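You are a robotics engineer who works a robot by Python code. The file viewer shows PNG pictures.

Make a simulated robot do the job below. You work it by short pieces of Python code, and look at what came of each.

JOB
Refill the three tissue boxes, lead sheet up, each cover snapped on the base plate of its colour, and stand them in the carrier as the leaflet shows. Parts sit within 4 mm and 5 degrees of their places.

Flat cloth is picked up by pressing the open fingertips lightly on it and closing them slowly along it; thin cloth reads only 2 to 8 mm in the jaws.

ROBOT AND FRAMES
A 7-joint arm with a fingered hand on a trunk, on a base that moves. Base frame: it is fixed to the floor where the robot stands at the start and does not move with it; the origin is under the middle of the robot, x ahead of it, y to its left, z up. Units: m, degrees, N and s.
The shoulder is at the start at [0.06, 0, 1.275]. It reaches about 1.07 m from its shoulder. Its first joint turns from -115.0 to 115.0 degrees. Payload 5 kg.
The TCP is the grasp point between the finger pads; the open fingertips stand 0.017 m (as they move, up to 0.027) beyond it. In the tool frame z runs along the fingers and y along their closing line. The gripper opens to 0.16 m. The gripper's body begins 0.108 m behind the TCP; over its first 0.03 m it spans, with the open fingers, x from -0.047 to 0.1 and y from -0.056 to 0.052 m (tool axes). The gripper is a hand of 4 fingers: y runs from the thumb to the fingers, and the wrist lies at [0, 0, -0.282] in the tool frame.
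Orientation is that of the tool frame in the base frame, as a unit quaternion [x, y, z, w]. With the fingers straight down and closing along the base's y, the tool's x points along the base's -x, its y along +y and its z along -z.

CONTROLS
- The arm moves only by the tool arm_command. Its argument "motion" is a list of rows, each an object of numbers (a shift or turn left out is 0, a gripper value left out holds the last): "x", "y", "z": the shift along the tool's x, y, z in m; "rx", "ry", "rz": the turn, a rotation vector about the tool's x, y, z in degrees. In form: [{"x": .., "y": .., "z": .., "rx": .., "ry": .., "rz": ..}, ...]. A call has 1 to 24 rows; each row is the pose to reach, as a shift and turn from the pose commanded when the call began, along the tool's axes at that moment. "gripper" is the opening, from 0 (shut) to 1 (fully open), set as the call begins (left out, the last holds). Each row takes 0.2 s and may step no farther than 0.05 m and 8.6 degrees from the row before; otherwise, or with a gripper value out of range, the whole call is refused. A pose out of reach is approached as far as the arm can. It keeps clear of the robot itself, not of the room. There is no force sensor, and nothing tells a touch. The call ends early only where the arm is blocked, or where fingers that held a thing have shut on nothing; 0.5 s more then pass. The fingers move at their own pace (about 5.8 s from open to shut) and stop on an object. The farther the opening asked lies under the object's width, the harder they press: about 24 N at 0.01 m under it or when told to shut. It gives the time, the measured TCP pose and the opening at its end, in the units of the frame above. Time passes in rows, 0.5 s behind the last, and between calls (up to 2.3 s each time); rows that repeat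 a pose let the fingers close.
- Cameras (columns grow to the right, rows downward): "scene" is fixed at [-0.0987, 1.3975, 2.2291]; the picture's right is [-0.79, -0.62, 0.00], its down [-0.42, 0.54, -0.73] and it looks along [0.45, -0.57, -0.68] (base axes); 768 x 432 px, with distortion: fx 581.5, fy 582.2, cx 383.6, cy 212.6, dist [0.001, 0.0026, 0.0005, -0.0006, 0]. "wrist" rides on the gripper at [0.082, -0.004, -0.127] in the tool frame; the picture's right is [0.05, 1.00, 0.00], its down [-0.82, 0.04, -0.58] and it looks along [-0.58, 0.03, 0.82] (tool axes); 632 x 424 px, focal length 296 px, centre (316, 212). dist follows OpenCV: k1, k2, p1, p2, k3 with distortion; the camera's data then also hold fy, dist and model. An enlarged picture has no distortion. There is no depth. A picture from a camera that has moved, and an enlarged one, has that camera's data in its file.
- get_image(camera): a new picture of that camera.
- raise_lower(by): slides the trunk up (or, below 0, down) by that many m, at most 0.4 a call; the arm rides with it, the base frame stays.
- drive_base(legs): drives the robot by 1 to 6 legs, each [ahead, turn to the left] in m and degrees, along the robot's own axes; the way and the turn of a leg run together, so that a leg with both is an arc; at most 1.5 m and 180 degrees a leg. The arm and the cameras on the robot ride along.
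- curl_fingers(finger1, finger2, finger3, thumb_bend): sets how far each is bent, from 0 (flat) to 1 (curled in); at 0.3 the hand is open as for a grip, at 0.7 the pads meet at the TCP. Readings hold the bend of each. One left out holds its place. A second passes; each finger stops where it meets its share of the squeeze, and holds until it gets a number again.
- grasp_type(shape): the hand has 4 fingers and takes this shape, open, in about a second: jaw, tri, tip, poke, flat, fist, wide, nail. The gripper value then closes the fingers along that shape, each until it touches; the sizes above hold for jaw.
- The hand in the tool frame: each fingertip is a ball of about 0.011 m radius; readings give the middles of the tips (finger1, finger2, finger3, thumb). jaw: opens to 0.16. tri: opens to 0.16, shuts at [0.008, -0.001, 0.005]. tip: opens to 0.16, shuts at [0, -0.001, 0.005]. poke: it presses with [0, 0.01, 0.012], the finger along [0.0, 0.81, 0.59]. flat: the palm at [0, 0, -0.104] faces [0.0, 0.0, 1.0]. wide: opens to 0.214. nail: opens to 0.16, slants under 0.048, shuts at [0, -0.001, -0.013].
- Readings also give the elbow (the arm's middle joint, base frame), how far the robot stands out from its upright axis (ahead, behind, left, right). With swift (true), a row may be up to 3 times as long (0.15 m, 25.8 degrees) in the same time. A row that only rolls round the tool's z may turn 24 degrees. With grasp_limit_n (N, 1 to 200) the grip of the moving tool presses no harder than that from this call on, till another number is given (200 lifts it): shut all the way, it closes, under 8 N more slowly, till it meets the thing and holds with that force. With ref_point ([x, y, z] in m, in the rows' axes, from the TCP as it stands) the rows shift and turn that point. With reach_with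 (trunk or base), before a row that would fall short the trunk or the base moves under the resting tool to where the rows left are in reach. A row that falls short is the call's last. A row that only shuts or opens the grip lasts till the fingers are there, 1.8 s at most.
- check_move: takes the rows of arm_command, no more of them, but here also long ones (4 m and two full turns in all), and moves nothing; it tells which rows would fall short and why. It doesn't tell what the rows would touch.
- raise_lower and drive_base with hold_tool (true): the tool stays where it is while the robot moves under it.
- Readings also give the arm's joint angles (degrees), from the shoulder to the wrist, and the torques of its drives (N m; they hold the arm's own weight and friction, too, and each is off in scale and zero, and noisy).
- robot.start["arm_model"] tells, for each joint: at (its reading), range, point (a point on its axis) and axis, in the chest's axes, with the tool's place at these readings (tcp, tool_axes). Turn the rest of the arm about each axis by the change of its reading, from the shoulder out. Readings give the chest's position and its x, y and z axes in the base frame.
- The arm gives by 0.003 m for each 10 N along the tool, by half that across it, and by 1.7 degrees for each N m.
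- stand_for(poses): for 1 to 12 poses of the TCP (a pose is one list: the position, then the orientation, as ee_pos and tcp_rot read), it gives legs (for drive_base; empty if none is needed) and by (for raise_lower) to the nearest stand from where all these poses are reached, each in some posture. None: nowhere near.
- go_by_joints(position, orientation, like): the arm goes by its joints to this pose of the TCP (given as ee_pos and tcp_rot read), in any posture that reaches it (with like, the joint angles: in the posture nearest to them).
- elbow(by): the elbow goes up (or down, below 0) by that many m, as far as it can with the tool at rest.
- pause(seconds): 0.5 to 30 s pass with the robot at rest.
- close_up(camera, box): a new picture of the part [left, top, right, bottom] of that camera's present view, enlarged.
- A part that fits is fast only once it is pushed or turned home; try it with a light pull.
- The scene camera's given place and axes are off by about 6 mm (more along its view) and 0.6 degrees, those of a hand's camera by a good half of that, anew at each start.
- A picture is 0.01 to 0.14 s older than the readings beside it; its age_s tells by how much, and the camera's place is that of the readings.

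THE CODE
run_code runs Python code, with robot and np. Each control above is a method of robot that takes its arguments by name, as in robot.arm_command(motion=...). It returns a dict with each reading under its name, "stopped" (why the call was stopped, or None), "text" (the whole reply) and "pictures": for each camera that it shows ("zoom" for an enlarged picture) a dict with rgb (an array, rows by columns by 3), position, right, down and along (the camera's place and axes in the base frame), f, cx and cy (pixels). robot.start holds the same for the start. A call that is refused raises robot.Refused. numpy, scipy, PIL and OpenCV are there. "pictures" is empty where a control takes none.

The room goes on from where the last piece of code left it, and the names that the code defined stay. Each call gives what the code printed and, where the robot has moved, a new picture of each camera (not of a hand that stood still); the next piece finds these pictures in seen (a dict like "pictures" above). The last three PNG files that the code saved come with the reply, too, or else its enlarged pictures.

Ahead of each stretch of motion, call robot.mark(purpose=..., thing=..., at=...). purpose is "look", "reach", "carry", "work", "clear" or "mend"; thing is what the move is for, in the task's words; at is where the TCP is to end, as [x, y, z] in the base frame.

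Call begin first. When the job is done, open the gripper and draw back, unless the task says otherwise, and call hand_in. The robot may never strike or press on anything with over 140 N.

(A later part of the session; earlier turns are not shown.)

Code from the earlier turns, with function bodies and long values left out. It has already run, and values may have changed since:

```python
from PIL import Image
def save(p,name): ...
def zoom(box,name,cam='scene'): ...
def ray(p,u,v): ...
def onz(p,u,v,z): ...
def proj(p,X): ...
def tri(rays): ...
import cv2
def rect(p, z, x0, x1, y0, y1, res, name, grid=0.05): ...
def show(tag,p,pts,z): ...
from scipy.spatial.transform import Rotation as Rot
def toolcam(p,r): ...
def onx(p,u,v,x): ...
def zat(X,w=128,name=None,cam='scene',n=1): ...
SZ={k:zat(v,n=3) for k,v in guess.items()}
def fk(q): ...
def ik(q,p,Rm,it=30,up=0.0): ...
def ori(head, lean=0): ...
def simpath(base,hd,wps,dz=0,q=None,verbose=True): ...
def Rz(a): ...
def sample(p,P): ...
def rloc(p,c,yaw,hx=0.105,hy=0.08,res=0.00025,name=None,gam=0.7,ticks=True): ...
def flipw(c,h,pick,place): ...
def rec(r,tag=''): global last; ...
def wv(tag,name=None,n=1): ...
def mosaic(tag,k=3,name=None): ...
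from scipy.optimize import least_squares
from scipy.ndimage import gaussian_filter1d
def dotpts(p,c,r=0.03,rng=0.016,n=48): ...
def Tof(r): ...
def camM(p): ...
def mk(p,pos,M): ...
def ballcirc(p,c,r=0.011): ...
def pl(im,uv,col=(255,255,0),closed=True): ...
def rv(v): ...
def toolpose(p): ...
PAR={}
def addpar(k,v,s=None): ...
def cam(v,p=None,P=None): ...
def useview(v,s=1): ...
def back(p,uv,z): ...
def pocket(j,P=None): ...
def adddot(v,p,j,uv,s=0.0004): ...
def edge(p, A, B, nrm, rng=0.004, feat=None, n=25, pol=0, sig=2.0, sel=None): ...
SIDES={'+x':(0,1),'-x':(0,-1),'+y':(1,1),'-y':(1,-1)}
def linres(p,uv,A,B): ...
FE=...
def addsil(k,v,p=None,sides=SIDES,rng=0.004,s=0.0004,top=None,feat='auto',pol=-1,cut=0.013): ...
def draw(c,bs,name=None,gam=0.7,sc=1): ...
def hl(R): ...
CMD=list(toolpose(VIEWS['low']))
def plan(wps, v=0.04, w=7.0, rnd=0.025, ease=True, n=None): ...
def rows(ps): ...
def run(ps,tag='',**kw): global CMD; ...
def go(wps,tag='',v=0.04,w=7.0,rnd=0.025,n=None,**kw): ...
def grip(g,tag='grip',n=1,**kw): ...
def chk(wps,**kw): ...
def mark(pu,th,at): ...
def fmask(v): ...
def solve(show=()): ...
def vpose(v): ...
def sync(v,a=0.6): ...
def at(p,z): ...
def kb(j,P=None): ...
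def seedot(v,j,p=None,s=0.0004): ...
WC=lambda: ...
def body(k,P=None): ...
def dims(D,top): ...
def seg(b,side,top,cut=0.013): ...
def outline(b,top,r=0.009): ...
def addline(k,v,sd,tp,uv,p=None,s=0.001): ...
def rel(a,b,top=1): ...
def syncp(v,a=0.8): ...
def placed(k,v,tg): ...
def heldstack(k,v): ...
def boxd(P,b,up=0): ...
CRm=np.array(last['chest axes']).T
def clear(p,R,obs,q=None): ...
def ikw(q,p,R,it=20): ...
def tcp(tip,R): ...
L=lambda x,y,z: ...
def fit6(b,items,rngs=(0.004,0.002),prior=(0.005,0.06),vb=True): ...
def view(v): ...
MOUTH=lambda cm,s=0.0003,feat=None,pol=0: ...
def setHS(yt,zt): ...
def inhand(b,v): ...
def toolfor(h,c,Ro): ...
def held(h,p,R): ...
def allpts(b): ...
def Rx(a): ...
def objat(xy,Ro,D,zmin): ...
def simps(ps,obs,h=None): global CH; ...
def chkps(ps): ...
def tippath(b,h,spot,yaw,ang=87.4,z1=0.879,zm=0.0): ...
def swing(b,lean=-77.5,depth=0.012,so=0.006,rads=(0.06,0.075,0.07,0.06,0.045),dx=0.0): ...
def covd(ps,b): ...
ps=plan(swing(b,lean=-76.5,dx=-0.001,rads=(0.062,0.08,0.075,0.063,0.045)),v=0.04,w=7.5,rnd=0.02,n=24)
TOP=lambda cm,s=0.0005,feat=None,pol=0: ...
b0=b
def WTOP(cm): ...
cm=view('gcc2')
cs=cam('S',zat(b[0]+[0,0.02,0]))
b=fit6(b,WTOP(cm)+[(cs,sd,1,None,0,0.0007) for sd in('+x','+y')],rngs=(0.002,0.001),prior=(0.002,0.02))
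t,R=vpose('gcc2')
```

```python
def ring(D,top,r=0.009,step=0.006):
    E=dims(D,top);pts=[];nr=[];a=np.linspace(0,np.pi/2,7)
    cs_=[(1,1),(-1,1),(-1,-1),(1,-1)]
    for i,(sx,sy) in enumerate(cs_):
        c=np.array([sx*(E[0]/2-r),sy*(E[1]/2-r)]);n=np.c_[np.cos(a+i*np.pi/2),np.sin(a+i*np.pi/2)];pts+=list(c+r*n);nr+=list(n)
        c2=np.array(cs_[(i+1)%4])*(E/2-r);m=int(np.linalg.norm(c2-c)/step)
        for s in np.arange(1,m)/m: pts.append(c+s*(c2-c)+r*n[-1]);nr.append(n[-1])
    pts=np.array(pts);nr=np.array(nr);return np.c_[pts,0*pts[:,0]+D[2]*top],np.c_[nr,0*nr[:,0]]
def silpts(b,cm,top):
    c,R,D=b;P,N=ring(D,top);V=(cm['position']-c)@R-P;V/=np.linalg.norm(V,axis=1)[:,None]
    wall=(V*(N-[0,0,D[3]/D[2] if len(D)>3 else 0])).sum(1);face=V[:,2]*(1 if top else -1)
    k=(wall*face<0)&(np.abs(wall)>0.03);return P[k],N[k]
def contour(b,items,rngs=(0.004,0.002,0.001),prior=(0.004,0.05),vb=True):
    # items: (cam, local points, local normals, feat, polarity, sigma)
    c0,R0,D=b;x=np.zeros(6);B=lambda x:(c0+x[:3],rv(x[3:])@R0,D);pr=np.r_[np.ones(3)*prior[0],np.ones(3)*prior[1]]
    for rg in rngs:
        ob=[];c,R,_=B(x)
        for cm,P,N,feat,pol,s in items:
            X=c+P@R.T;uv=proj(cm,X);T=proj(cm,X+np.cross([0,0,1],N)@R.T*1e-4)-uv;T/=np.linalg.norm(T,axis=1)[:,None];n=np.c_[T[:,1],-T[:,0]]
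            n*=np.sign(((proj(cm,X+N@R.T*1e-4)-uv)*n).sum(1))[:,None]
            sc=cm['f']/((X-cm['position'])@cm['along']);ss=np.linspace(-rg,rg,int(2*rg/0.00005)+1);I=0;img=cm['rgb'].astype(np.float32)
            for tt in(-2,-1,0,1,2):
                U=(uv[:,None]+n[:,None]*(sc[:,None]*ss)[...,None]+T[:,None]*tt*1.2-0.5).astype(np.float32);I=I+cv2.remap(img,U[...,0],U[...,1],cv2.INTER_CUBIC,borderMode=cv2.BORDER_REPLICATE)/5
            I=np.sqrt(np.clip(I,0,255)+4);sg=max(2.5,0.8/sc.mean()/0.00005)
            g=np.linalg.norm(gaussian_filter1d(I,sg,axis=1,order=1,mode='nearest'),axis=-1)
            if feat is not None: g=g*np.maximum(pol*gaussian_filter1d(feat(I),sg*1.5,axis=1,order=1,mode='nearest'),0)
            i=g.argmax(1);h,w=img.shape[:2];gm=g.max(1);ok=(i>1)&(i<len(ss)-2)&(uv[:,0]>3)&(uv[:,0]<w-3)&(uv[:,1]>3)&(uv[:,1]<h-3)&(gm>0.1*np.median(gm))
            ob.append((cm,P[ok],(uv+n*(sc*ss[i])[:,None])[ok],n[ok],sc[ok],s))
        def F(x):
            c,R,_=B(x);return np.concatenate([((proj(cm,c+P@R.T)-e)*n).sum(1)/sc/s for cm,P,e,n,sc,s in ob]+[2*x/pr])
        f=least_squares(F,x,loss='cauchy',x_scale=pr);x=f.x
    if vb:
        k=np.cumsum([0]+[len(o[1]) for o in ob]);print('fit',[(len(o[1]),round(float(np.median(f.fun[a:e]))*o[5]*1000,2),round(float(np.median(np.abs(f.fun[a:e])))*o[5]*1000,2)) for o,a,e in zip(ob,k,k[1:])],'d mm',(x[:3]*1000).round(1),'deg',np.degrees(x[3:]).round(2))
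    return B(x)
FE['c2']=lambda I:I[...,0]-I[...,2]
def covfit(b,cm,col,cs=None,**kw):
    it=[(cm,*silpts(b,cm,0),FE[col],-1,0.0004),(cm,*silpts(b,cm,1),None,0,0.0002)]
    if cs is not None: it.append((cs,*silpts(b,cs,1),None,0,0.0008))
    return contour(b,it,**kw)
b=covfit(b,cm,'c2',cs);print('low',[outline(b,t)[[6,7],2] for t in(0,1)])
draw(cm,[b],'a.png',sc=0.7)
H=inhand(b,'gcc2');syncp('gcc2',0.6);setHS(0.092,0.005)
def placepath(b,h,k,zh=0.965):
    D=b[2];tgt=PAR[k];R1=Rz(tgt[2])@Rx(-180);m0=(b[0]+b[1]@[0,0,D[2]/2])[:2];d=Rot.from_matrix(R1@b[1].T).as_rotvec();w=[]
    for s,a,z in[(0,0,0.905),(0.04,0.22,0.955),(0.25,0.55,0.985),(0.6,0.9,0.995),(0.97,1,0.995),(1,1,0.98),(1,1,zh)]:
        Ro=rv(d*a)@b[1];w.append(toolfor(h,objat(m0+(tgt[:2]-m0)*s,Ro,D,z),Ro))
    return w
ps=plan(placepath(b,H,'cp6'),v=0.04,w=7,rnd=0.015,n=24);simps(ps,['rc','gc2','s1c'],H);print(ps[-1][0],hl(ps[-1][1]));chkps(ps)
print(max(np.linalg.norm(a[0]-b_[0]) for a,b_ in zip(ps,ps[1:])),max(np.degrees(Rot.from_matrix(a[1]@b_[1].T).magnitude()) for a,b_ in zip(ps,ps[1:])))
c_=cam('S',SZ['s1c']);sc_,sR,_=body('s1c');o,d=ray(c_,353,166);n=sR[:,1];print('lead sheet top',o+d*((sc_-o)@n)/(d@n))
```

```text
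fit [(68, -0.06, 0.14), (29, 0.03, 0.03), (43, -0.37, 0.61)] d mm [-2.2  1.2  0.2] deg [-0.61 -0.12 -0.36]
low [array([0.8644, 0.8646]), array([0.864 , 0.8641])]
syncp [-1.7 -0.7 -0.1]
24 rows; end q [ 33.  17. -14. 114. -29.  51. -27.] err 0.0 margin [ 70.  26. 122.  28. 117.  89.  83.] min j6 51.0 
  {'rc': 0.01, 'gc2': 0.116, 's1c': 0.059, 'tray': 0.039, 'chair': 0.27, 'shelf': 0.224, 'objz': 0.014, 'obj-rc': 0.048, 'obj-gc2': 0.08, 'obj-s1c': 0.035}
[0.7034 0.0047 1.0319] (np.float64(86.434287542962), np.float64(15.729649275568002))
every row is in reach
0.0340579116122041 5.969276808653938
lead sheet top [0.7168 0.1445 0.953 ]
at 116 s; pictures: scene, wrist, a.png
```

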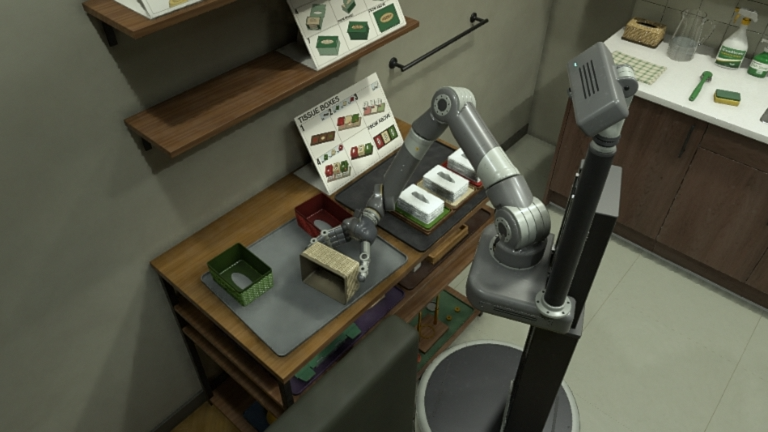

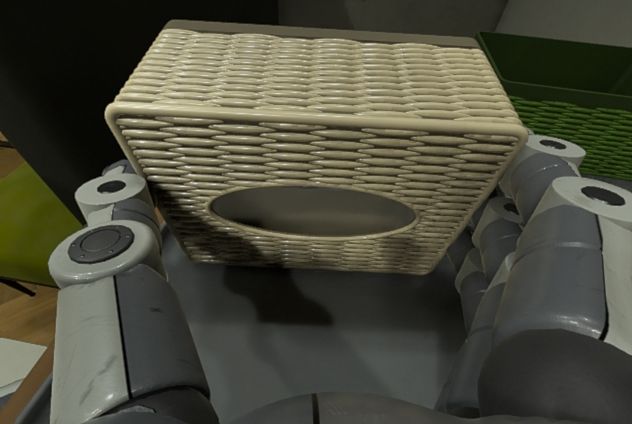

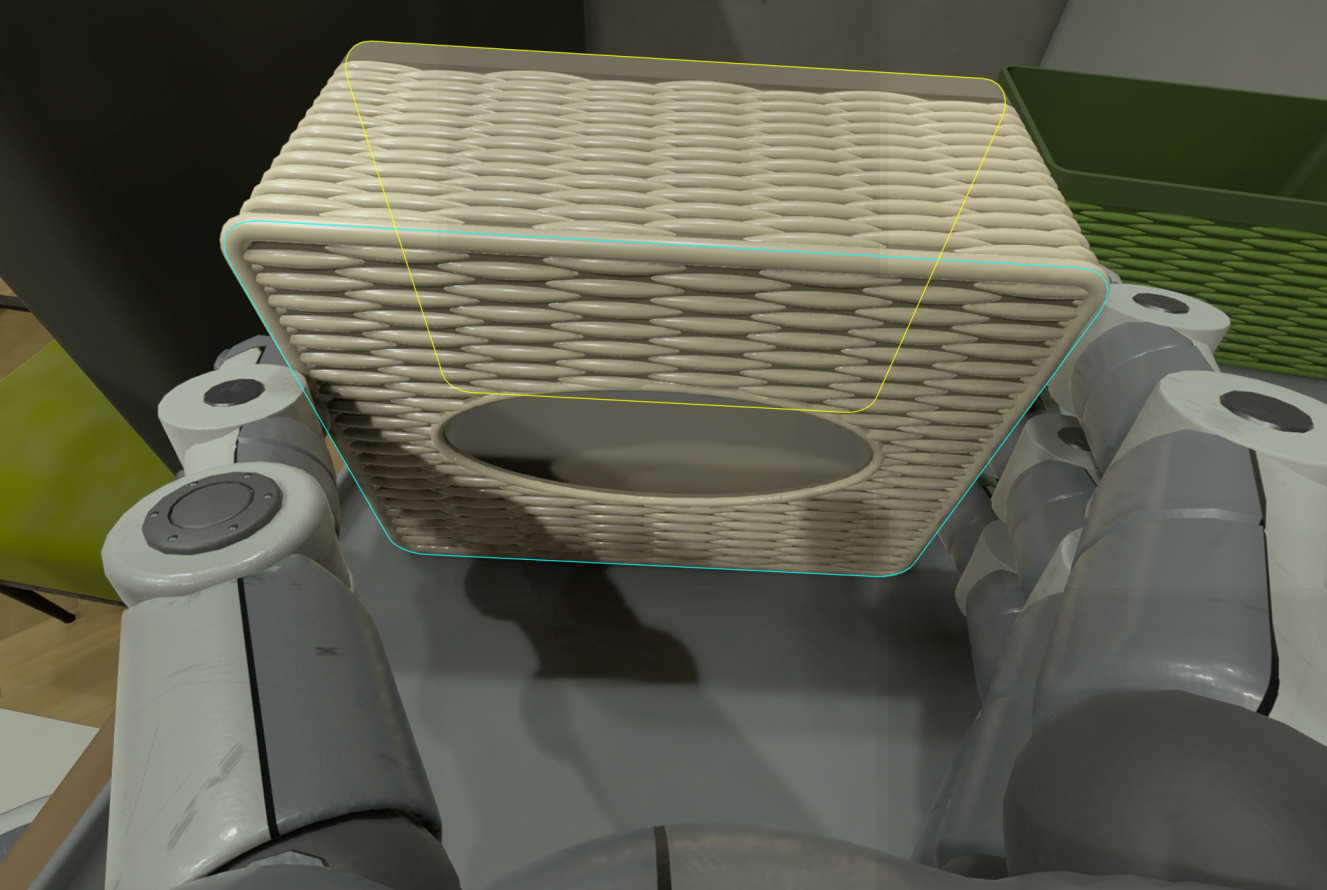

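```python
ps=plan(placepath(b,H,'cp6',0.945),v=0.04,w=7,rnd=0.015,n=24)
mark('carry','cream cover',ps[-1][0]-[0,0,0.063])
run(ps,'carry cc')
cm=view('ocp');b=held(H,*vpose('ocp'));cs=cam('S',zat(at(PAR['cp6'],0.93),n=2))
b=covfit(b,cm,'c2',cs)
def report(b,k):
    c,R,D=b;pc,pR,pD=body(k);m=c+R@[0,0,D[2]];e=Rot.from_matrix(pR.T@R@Rx(180)).as_rotvec(degrees=True);print('mouth rel plate mm',((m-pc)@pR*1000).round(1),'deg',e.round(2))
report(b,'cp6')
draw(cm,[b,'cp6'],'a.png',sc=0.7);draw(cs,[b,'cp6'],'b.png',sc=1.5);
```

```text
carry cc t 121.3 stop None pos [0.7051, 0.003, 1.0147] rot [0.721, 0.68, -0.103, 0.087] w 0.1546 
  q [42.6, 18.8, -3.1, 114.8, -33.3, 49.6, -21.8] tq [0.94, -18.79, -0.6, -4.76, -0.62, -0.15, -0.44] base [0.2322, 0.2723, 18.9] chest [0.2322, 0.2717, 1.1751]
  rows 24 err mm/deg [ 1.69 -1.7   2.77  0.27  0.16  0.1 ] tips [[0.0299, 0.0891, 0.0056], [-0.0004, 0.0874, 0.0069], [-0.0298, 0.0862, 0.0047], [0.0001, -0.0947, 0.0031]] bend [0.31, 0.32, 0.32, 0.3]
fit [(70, -0.03, 0.11), (28, 0.04, 0.05), (45, -0.44, 0.44)] d mm [ 0.2  0.4 -0.1] deg [-0.83 -0.19  0.1 ]
mouth rel plate mm [ 2.1 -1.8 68.9] deg [-0.72 -0.12  0.19]
at 121 s; pictures: scene, wrist, a.png, b.png
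```

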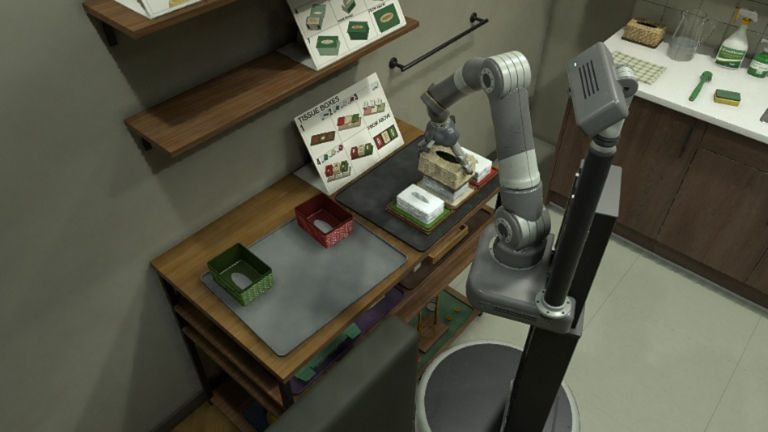

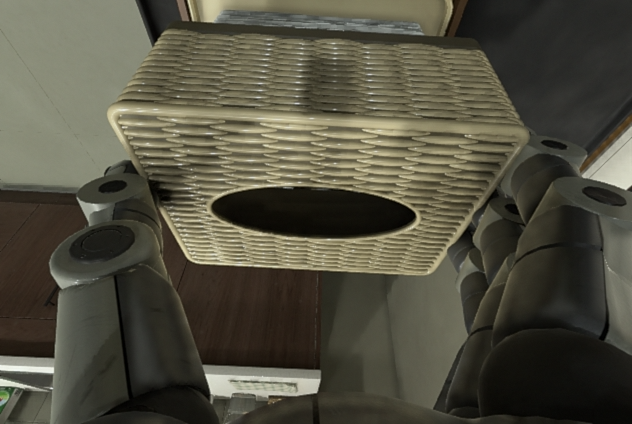

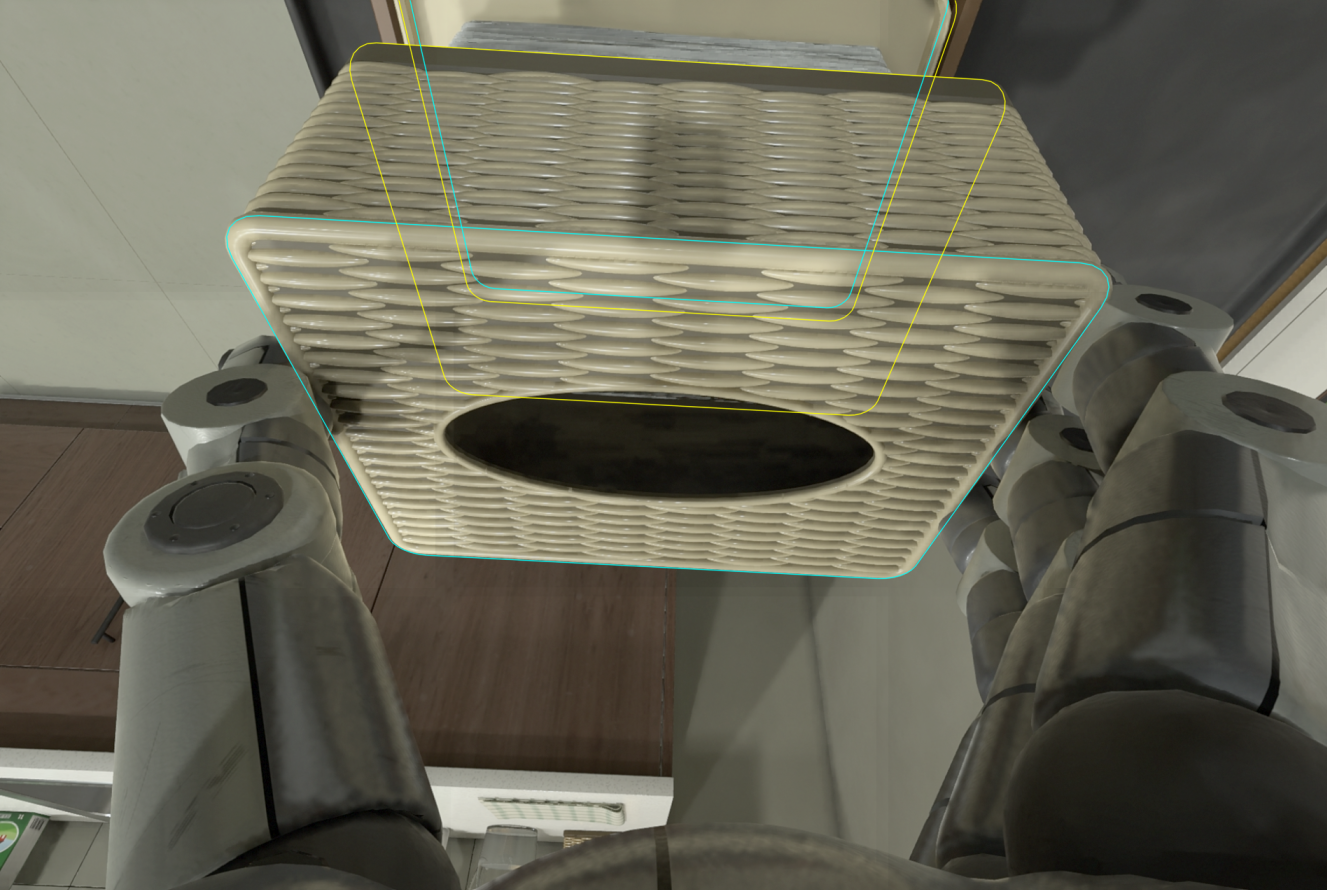

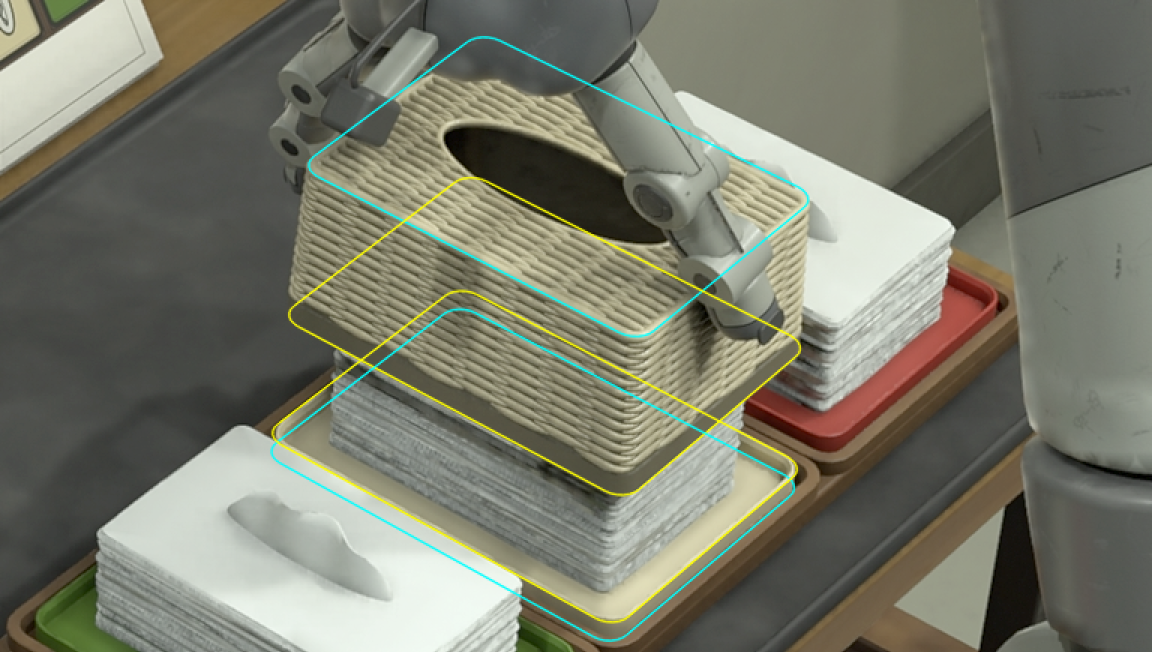

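```python
def align(b,pb,zrel,rot=(0,1,1)):
    c,R,D=b;pc,pR,pD=pb;m=c+R@[0,0,D[2]];e=Rot.from_matrix(pR.T@R@Rx(180)).as_rotvec()*np.array(rot)
    dR=rv(-pR@e);tgt=pc+pR@[0,0,zrel];return tgt+dR@(CMD[0]-m),dR@CMD[1]
syncp('ocp',1.0);H=inhand(b,'ocp')
p1,R1=align(b,body('cp6'),0.014)
go([(p1+[0,0,0.035],R1),(p1,R1)],'lower cc',v=0.016,rnd=0.005)
cm=view('acp');b=held(H,*vpose('acp'));cs=cam('S',zat(at(PAR['cp6'],0.91),n=2))
b=covfit(b,cm,'c2',rngs=(0.001,0.0006),prior=(0.001,0.005));report(b,'cp6')
im=draw(cm,[b,'cp6',kb(0)]);Image.fromarray(im[:260,330:1600]).save('a.png');Image.fromarray(draw(cm,[])[:260,330:1600]).save('c.png');draw(cs,[b,'cp6'],'b.png',sc=1.8);
```

```text
syncp [ 1.7 -1.4  2.8]
lower cc t 123.0 stop None pos [0.7032, 0.0076, 0.9577] rot [0.721, 0.679, -0.104, 0.088] w 0.155 
  q [41.4, 24.0, -4.2, 117.3, -33.2, 41.0, -15.4] tq [2.2, -20.45, -0.93, -4.06, -0.57, -0.04, -0.53] base [0.2322, 0.2723, 18.9] chest [0.2323, 0.2717, 1.175]
  rows 6 err mm/deg [-0.09  2.39 -2.16  0.09  0.02  0.2 ] tips [[0.0299, 0.0891, 0.0056], [-0.0004, 0.0874, 0.0069], [-0.0298, 0.0862, 0.0047], [0.0001, -0.0947, 0.0031]] bend [0.31, 0.32, 0.32, 0.3]
fit [(60, -0.01, 0.12), (29, -0.01, 0.01)] d mm [ 0.1  0.1 -0. ] deg [0.59 0.04 0.01]
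mouth rel plate mm [-0.3  2.4 12.5] deg [-0.18 -0.06  0.13]
at 123 s; pictures: scene, wrist, a.png, c.png, b.png
```

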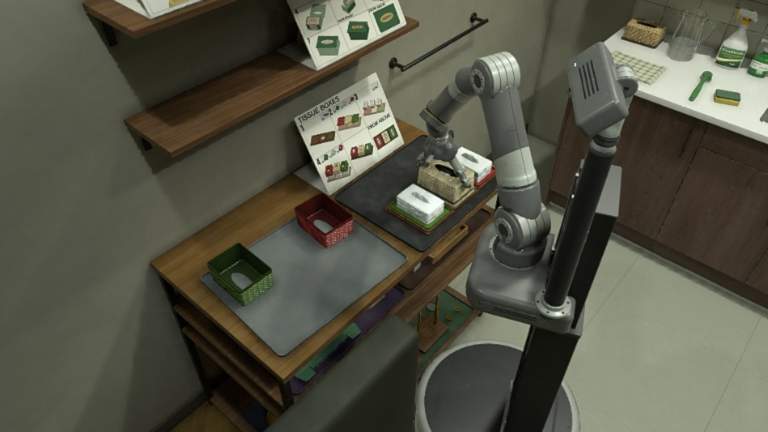

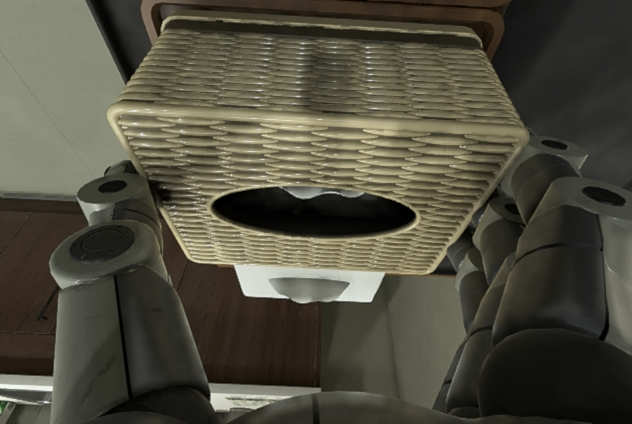

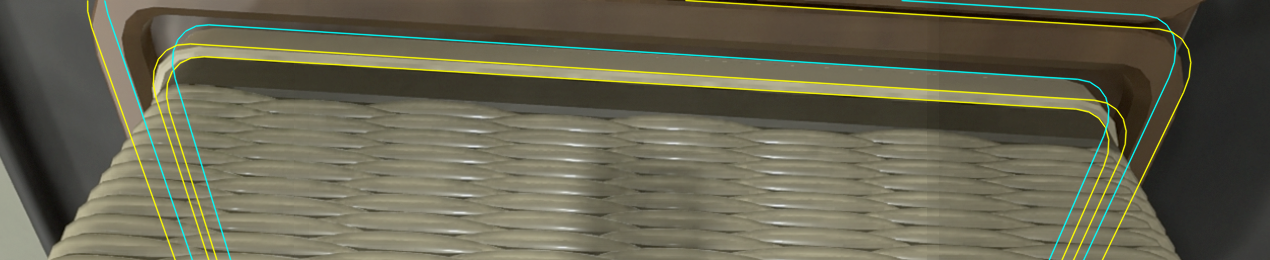

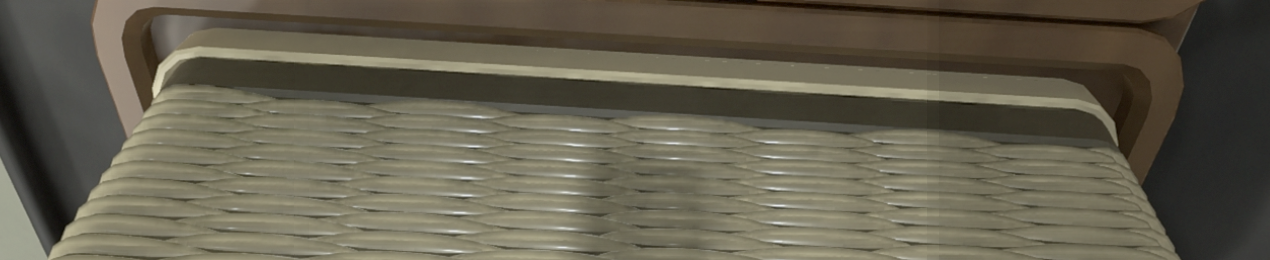

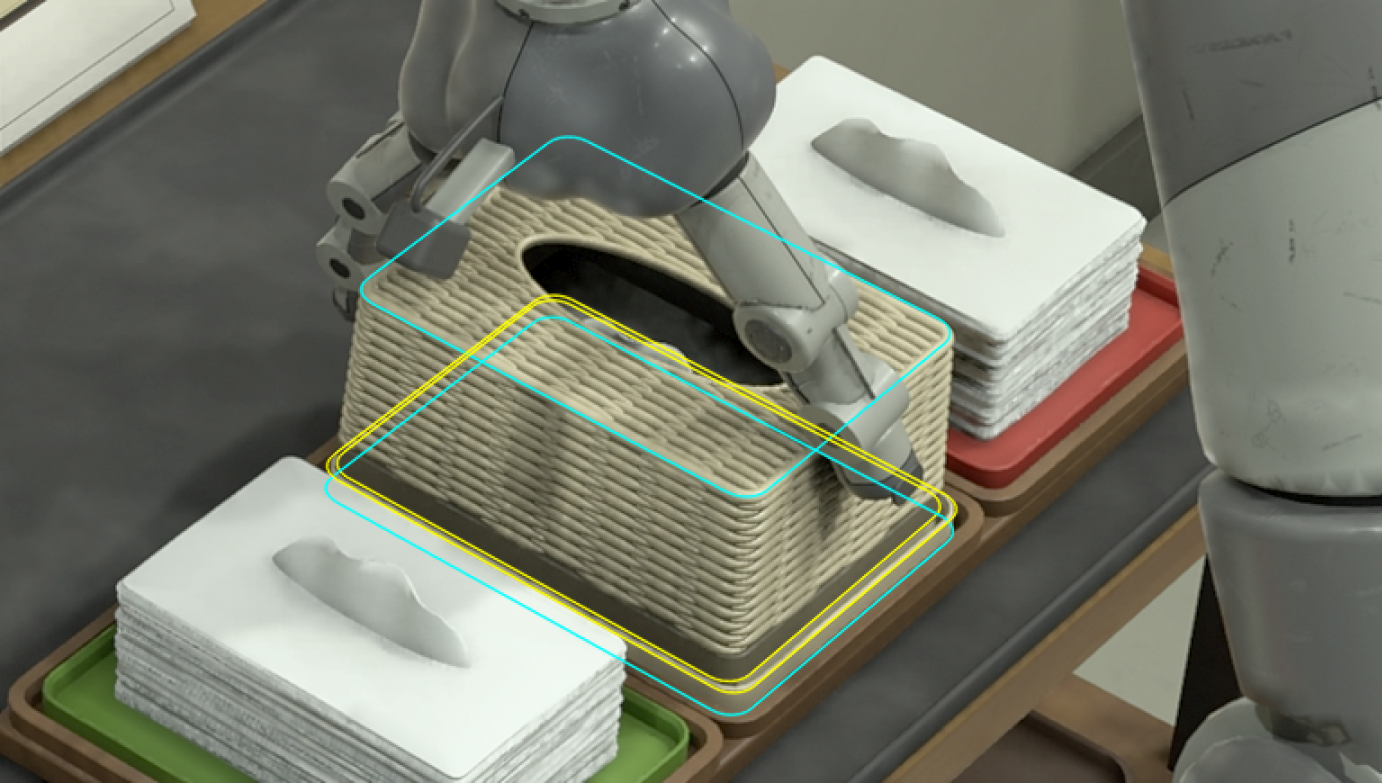

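```python
pR=body('cp6')[1]
go([(CMD[0]+pR@[-0.0002,-0.0025,-0.0008],CMD[1]),(CMD[0]+pR@[-0.0002,-0.0025,-0.005],CMD[1])],'enter cc',n=4,rnd=0.0005)
def look(v,k,j,col,tight=True):
    global b,cm,cs
    cm=view(v);b=held(H,*vpose(v));cs=cam('S',zat(at(PAR[k],0.91),n=2))
    b=covfit(b,cm,col,rngs=(0.001,0.0006),prior=(0.001,0.005)) if tight else covfit(b,cm,col,rngs=(0.002,0.001,0.0006),prior=(0.002,0.01))
    report(b,k)
    Image.fromarray(np.vstack([draw(cm,[b,k,kb(j)],gam=0.6)[:240,330:1600],draw(cm,[],gam=0.6)[:240,330:1600]])).save('a.png');draw(cs,[],'b.png',sc=1.6)
look('ecp','cp6',0,'c2')
```

```text
enter cc t 124.1 stop None pos [0.7026, 0.004, 0.9518] rot [0.721, 0.68, -0.103, 0.087] w 0.1551 
  q [41.7, 24.7, -4.3, 117.2, -33.1, 40.2, -15.4] tq [2.46, -20.06, -1.69, -4.01, -0.57, -0.1, -0.43] base [0.2322, 0.2724, 18.9] chest [0.2323, 0.2717, 1.175]
  rows 4 err mm/deg [-0.34  1.27 -3.06  0.26  0.03  0.29] tips [[0.0303, 0.0891, 0.006], [-0.0004, 0.0874, 0.0069], [-0.0298, 0.0862, 0.0047], [0.0001, -0.0947, 0.0031]] bend [0.31, 0.32, 0.33, 0.3]
fit [(67, -0.02, 0.15), (28, 0.01, 0.02)] d mm [-0.2  0.2 -0.1] deg [ 0.77 -0.07  0.01]
mouth rel plate mm [-0.4 -0.7  6.5] deg [ 0.12 -0.19  0.2 ]
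at 124 s; pictures: scene, wrist, a.png, b.png
```

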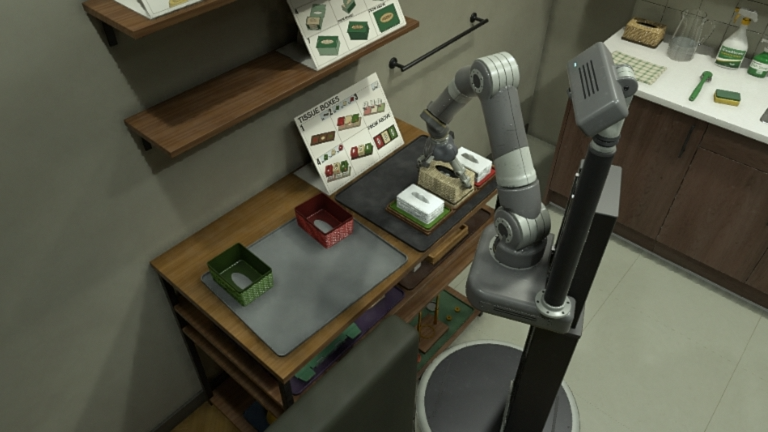

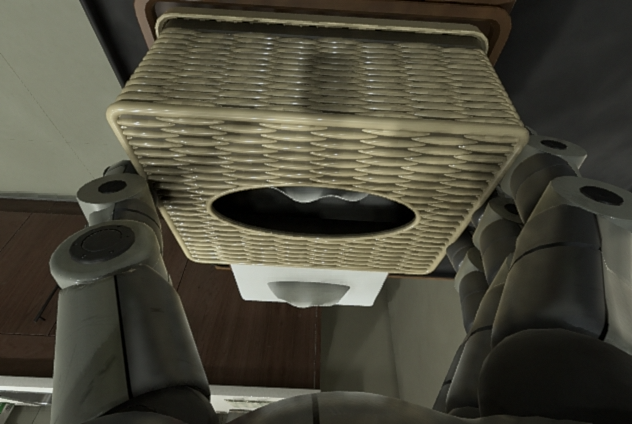

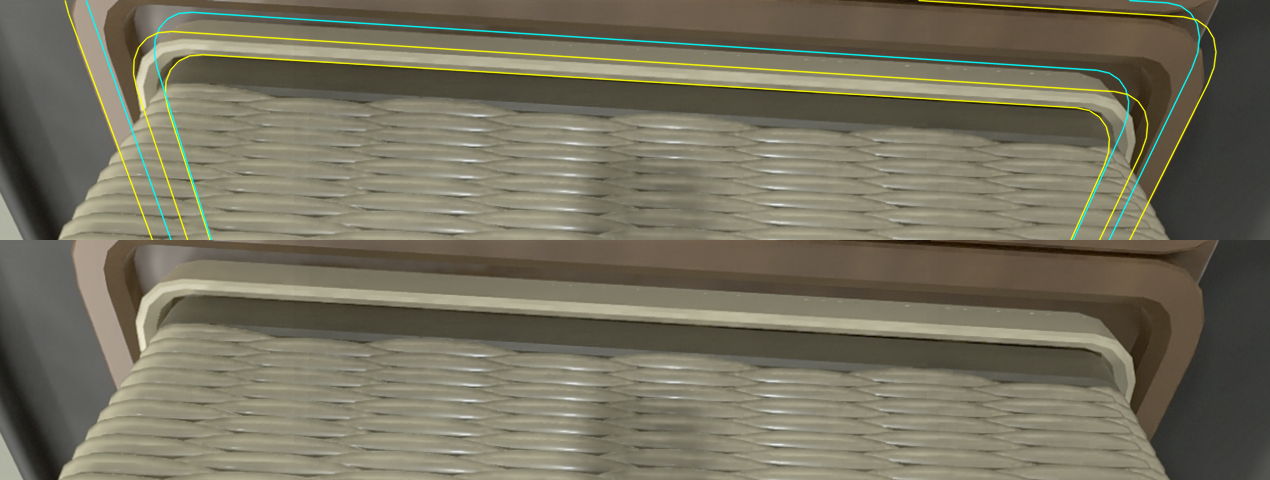

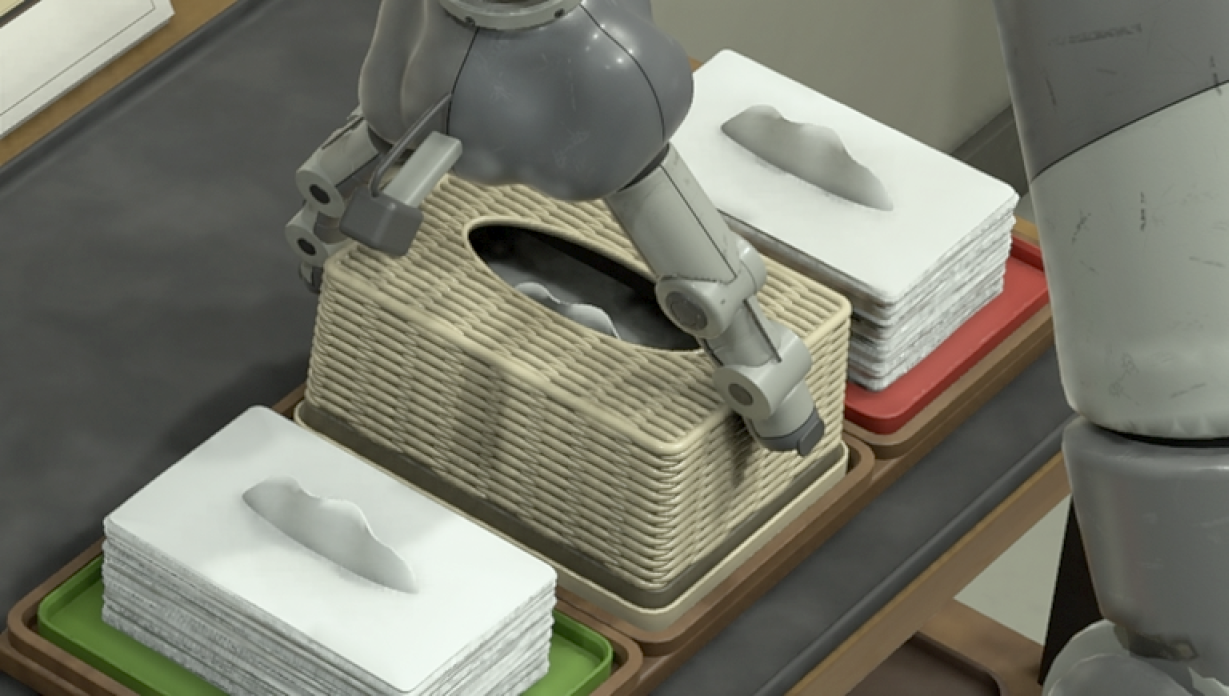

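```python
def force(r,r0):
    q=np.array(r['joint angles']);x,R,P,A=fk(q);J=(np.cross(A,x-P)@CRm.T);d=np.array(r['joint torques'])-np.array(r0['joint torques']);w=1/np.array([.6,.7,.6,.45,.12,.08,.06])
    return -np.linalg.lstsq(J*w[:,None],d*w,rcond=None)[0].round(1)
r0=last;z0=CMD[0].copy()
mark('work','cream cover',np.array(last['ee_pos'])-[0,0,0.005])
go([(z0+[0,0,-0.0105],CMD[1])],'press cc',v=0.003)
print('force',force(last,r0))
look('pcc','cp6',0,'c2',False)
```

```text
press cc t 125.1 stop None pos [0.7023, 0.005, 0.9489] rot [0.721, 0.679, -0.106, 0.089] w 0.1551 
  q [41.0, 25.5, -4.8, 117.1, -33.6, 39.8, -14.2] tq [2.25, -14.81, -2.02, -2.91, -0.49, -0.17, -0.38] base [0.2322, 0.2723, 18.9] chest [0.2318, 0.2719, 1.1744]
  rows 5 err mm/deg [-0.64  2.27  4.54 -0.15  0.11  0.2 ] tips [[0.0307, 0.0884, 0.0052], [-0.0004, 0.0874, 0.0069], [-0.0298, 0.0862, 0.0047], [0.0007, -0.0961, 0.0033]] bend [0.31, 0.32, 0.33, 0.3]
force [-0.5  1.6  8.6]
fit [(64, 0.01, 0.31), (27, 0.03, 0.03)] d mm [-0.5 -2.5  0.3] deg [ 1.57 -0.07  0.03]
mouth rel plate mm [-0.8 -1.3  3.5] deg [0.47 0.01 0.12]
at 125 s; pictures: scene, wrist, a.png, b.png
```

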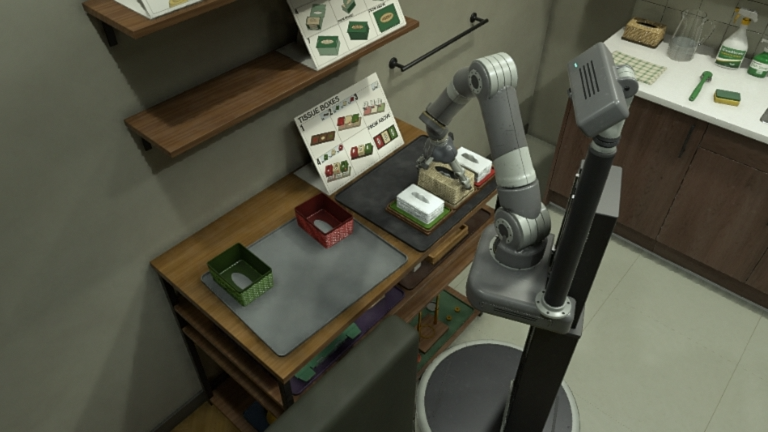

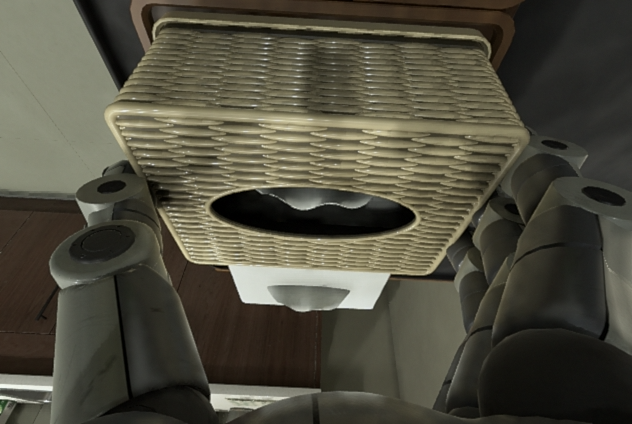

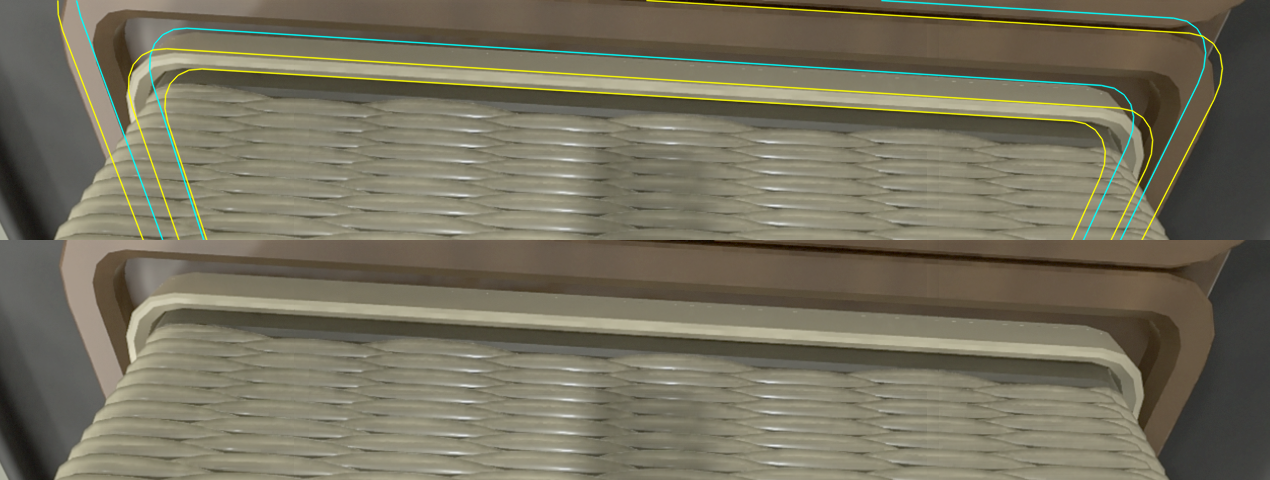

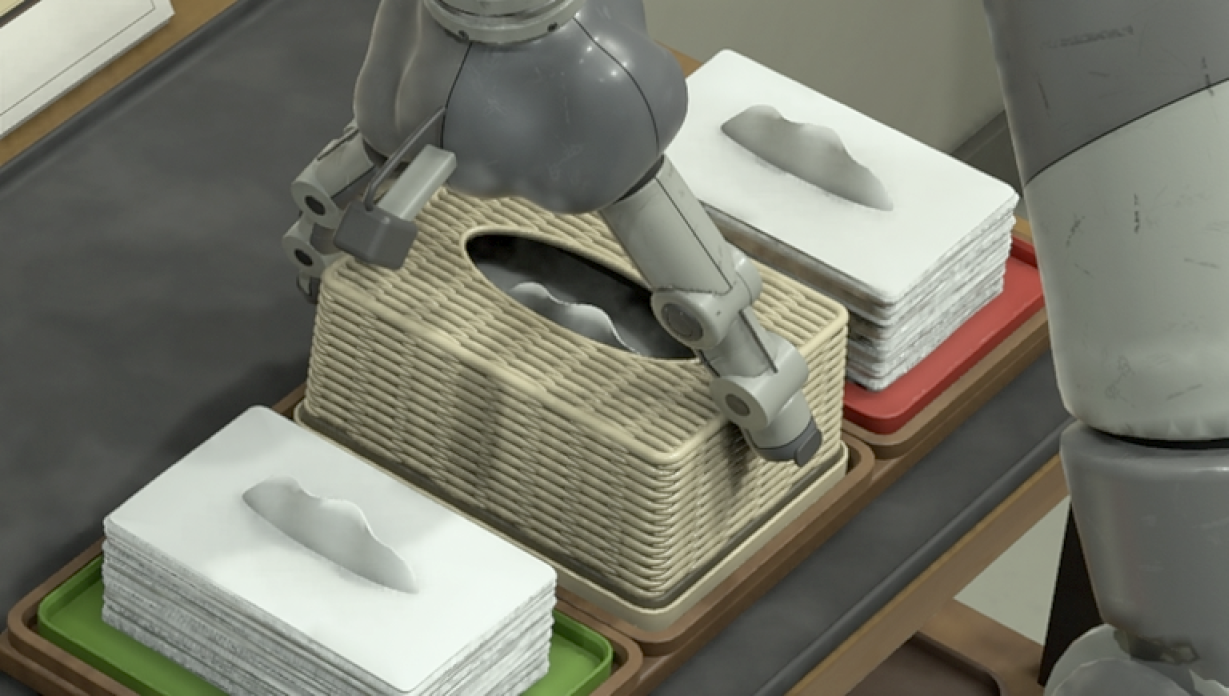

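```python
def shift(pa,pb,X,hw=35,hh=20):
    u,v=proj(pa,X).round().astype(int);g=lambda p:cv2.cvtColor(p['rgb'],cv2.COLOR_RGB2GRAY).astype(np.float32)
    T=g(pa)[v-hh:v+hh,u-hw:u+hw];S=g(pb)[v-hh-14:v+hh+14,u-hw-14:u+hw+14];k=4
    m=cv2.matchTemplate(cv2.resize(S,None,fx=k,fy=k,interpolation=cv2.INTER_CUBIC),cv2.resize(T,None,fx=k,fy=k,interpolation=cv2.INTER_CUBIC),cv2.TM_CCOEFF_NORMED);_,mx,_,l=cv2.minMaxLoc(m)
    d=np.array(l)/k-14;pz=proj(pa,X+[0,0,0.001])-proj(pa,X);return d,'dz mm',round(float(d@pz/(pz@pz)),2),round(mx,2)
def moved(pa,pb,k):
    c,R,D=body(k);print('cover',shift(pa,pb,c+R@[-0.075,0.055,0.074]),'plate',shift(pa,pb,c+R@[-0.084,0.06,0.009],30,7))
csA=cs
go([(z0+[0,-0.0008,-0.0175],CMD[1])],'press cc',v=0.003)
print('force',force(last,r0))
look('pcc2','cp6',0,'c2',False);moved(csA,cs,'cp6')
```

```text
press cc t 126.1 stop None pos [0.7041, 0.0052, 0.9465] rot [0.721, 0.679, -0.103, 0.093] w 0.1535 
  q [41.0, 25.7, -4.9, 117.2, -33.5, 38.9, -13.8] tq [3.86, -8.22, -1.25, 0.72, 0.02, -0.04, -0.38] base [0.2322, 0.2724, 18.9] chest [0.2314, 0.2728, 1.1745]
  rows 4 err mm/deg [ 1.16  3.27  9.14 -0.25 -0.45  0.27] tips [[0.031, 0.0873, 0.0063], [0.0, 0.0862, 0.0059], [-0.03, 0.0856, 0.0045], [0.0001, -0.0964, 0.0015]] bend [0.32, 0.32, 0.33, 0.31]
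force [-0.5  2.7 22.3]
fit [(54, -0.0, 0.11), (28, 0.02, 0.02)] d mm [-0.7 -2.1  0.8] deg [0.98 0.16 0.1 ]
mouth rel plate mm [ 1.5 -2.2  1.1] deg [-0.12 -0.3   0.28]
cover (array([-0.25,  0.  ]), 'dz mm', -0.02, 0.99) plate (array([-0.25,  0.  ]), 'dz mm', -0.02, 1.0)
at 126 s; pictures: scene, wrist, a.png, b.png
```

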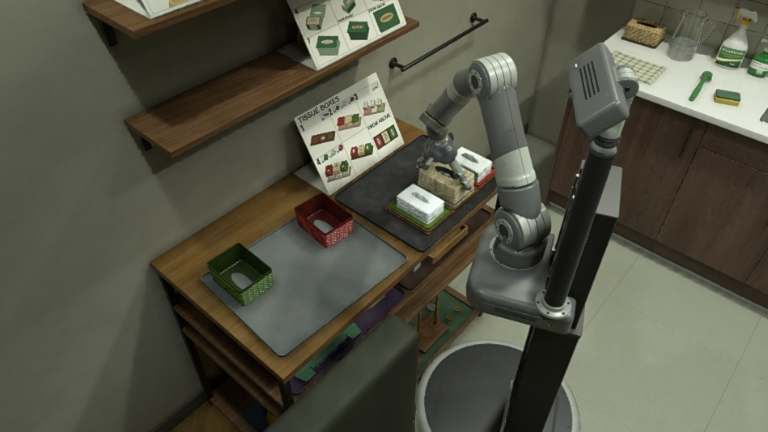

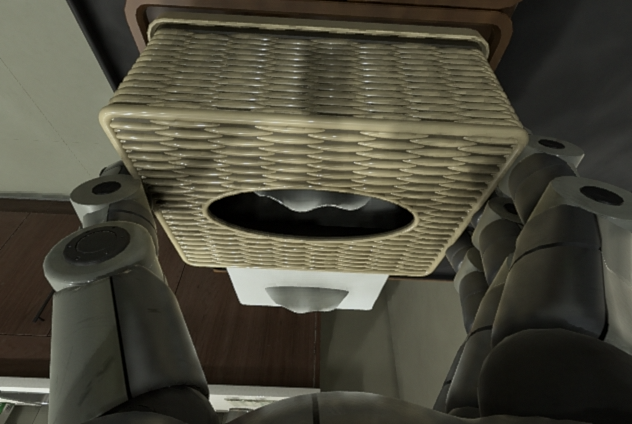

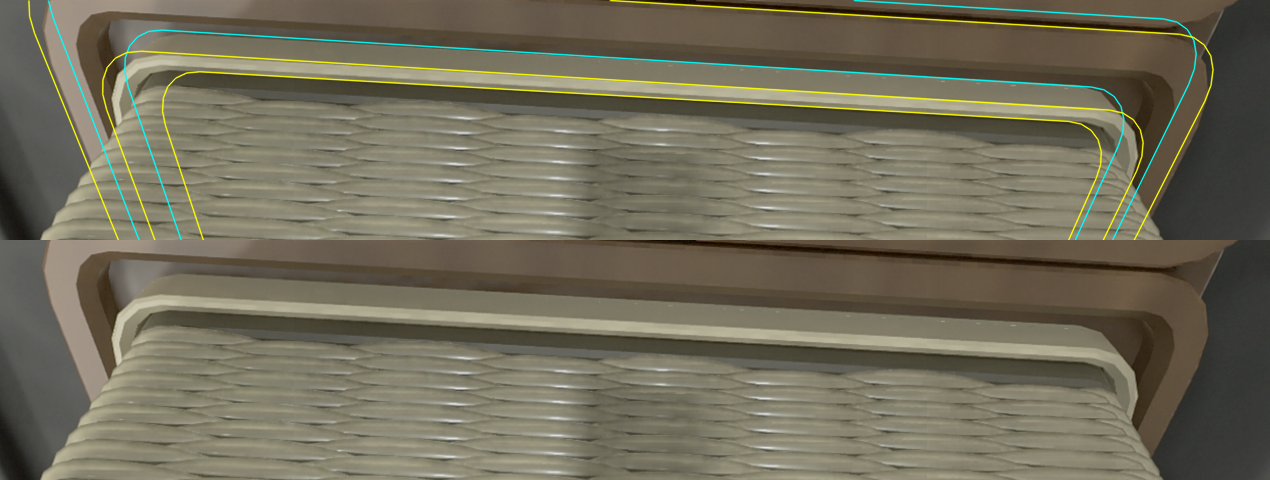

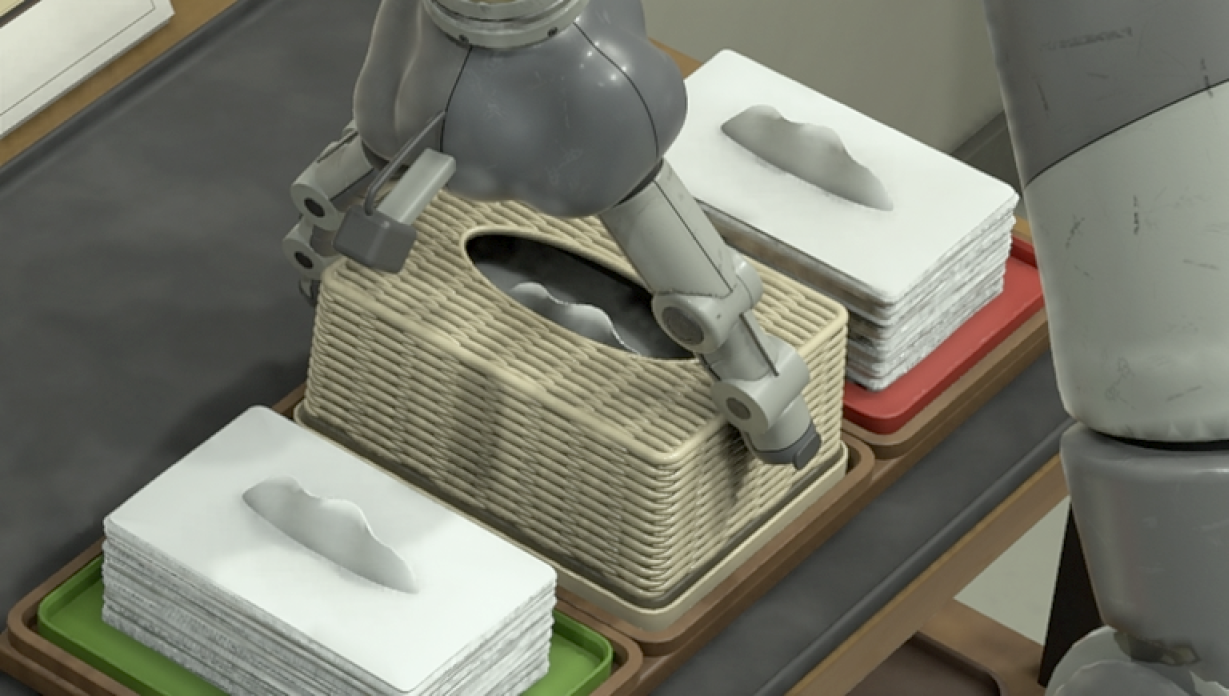

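```python
csA=cs
mark('work','cream cover',np.array(last['ee_pos'])+[0,0,0.005])
go([(z0+[0,0,-0.0003],CMD[1])],'pull cc',v=0.006)
print('force',force(last,r0))
look('ucc','cp6',0,'c2',False);moved(csA,cs,'cp6')
```

```text
pull cc t 127.3 stop None pos [0.7013, 0.0044, 0.9517] rot [0.72, 0.68, -0.104, 0.087] w 0.1535 
  q [41.5, 24.9, -4.6, 117.1, -33.1, 40.4, -15.4] tq [2.38, -20.91, -2.41, -5.02, -0.9, 0.19, -0.39] base [0.2322, 0.2724, 18.9] chest [0.2328, 0.2724, 1.174]
  rows 5 err mm/deg [-1.64  1.67 -2.86  0.17  0.12  0.35] tips [[0.031, 0.0873, 0.0063], [0.0, 0.0862, 0.0059], [-0.03, 0.0856, 0.0045], [0.0005, -0.0953, 0.0023]] bend [0.32, 0.32, 0.33, 0.31]
force [ 1.5  0.3 -4. ]
fit [(64, 0.02, 0.32), (27, 0.02, 0.02)] d mm [-1.6 -2.5 -0.2] deg [ 1.99 -0.17  0.05]
mouth rel plate mm [-2.6 -1.4  6.4] deg [ 1.27 -0.04  0.26]
cover (array([ 4.5, -5.5]), 'dz mm', 4.43, 0.97) plate (array([ 3.75, -4.75]), 'dz mm', 3.99, 0.9)
at 127 s; pictures: scene, wrist, a.png, b.png
```

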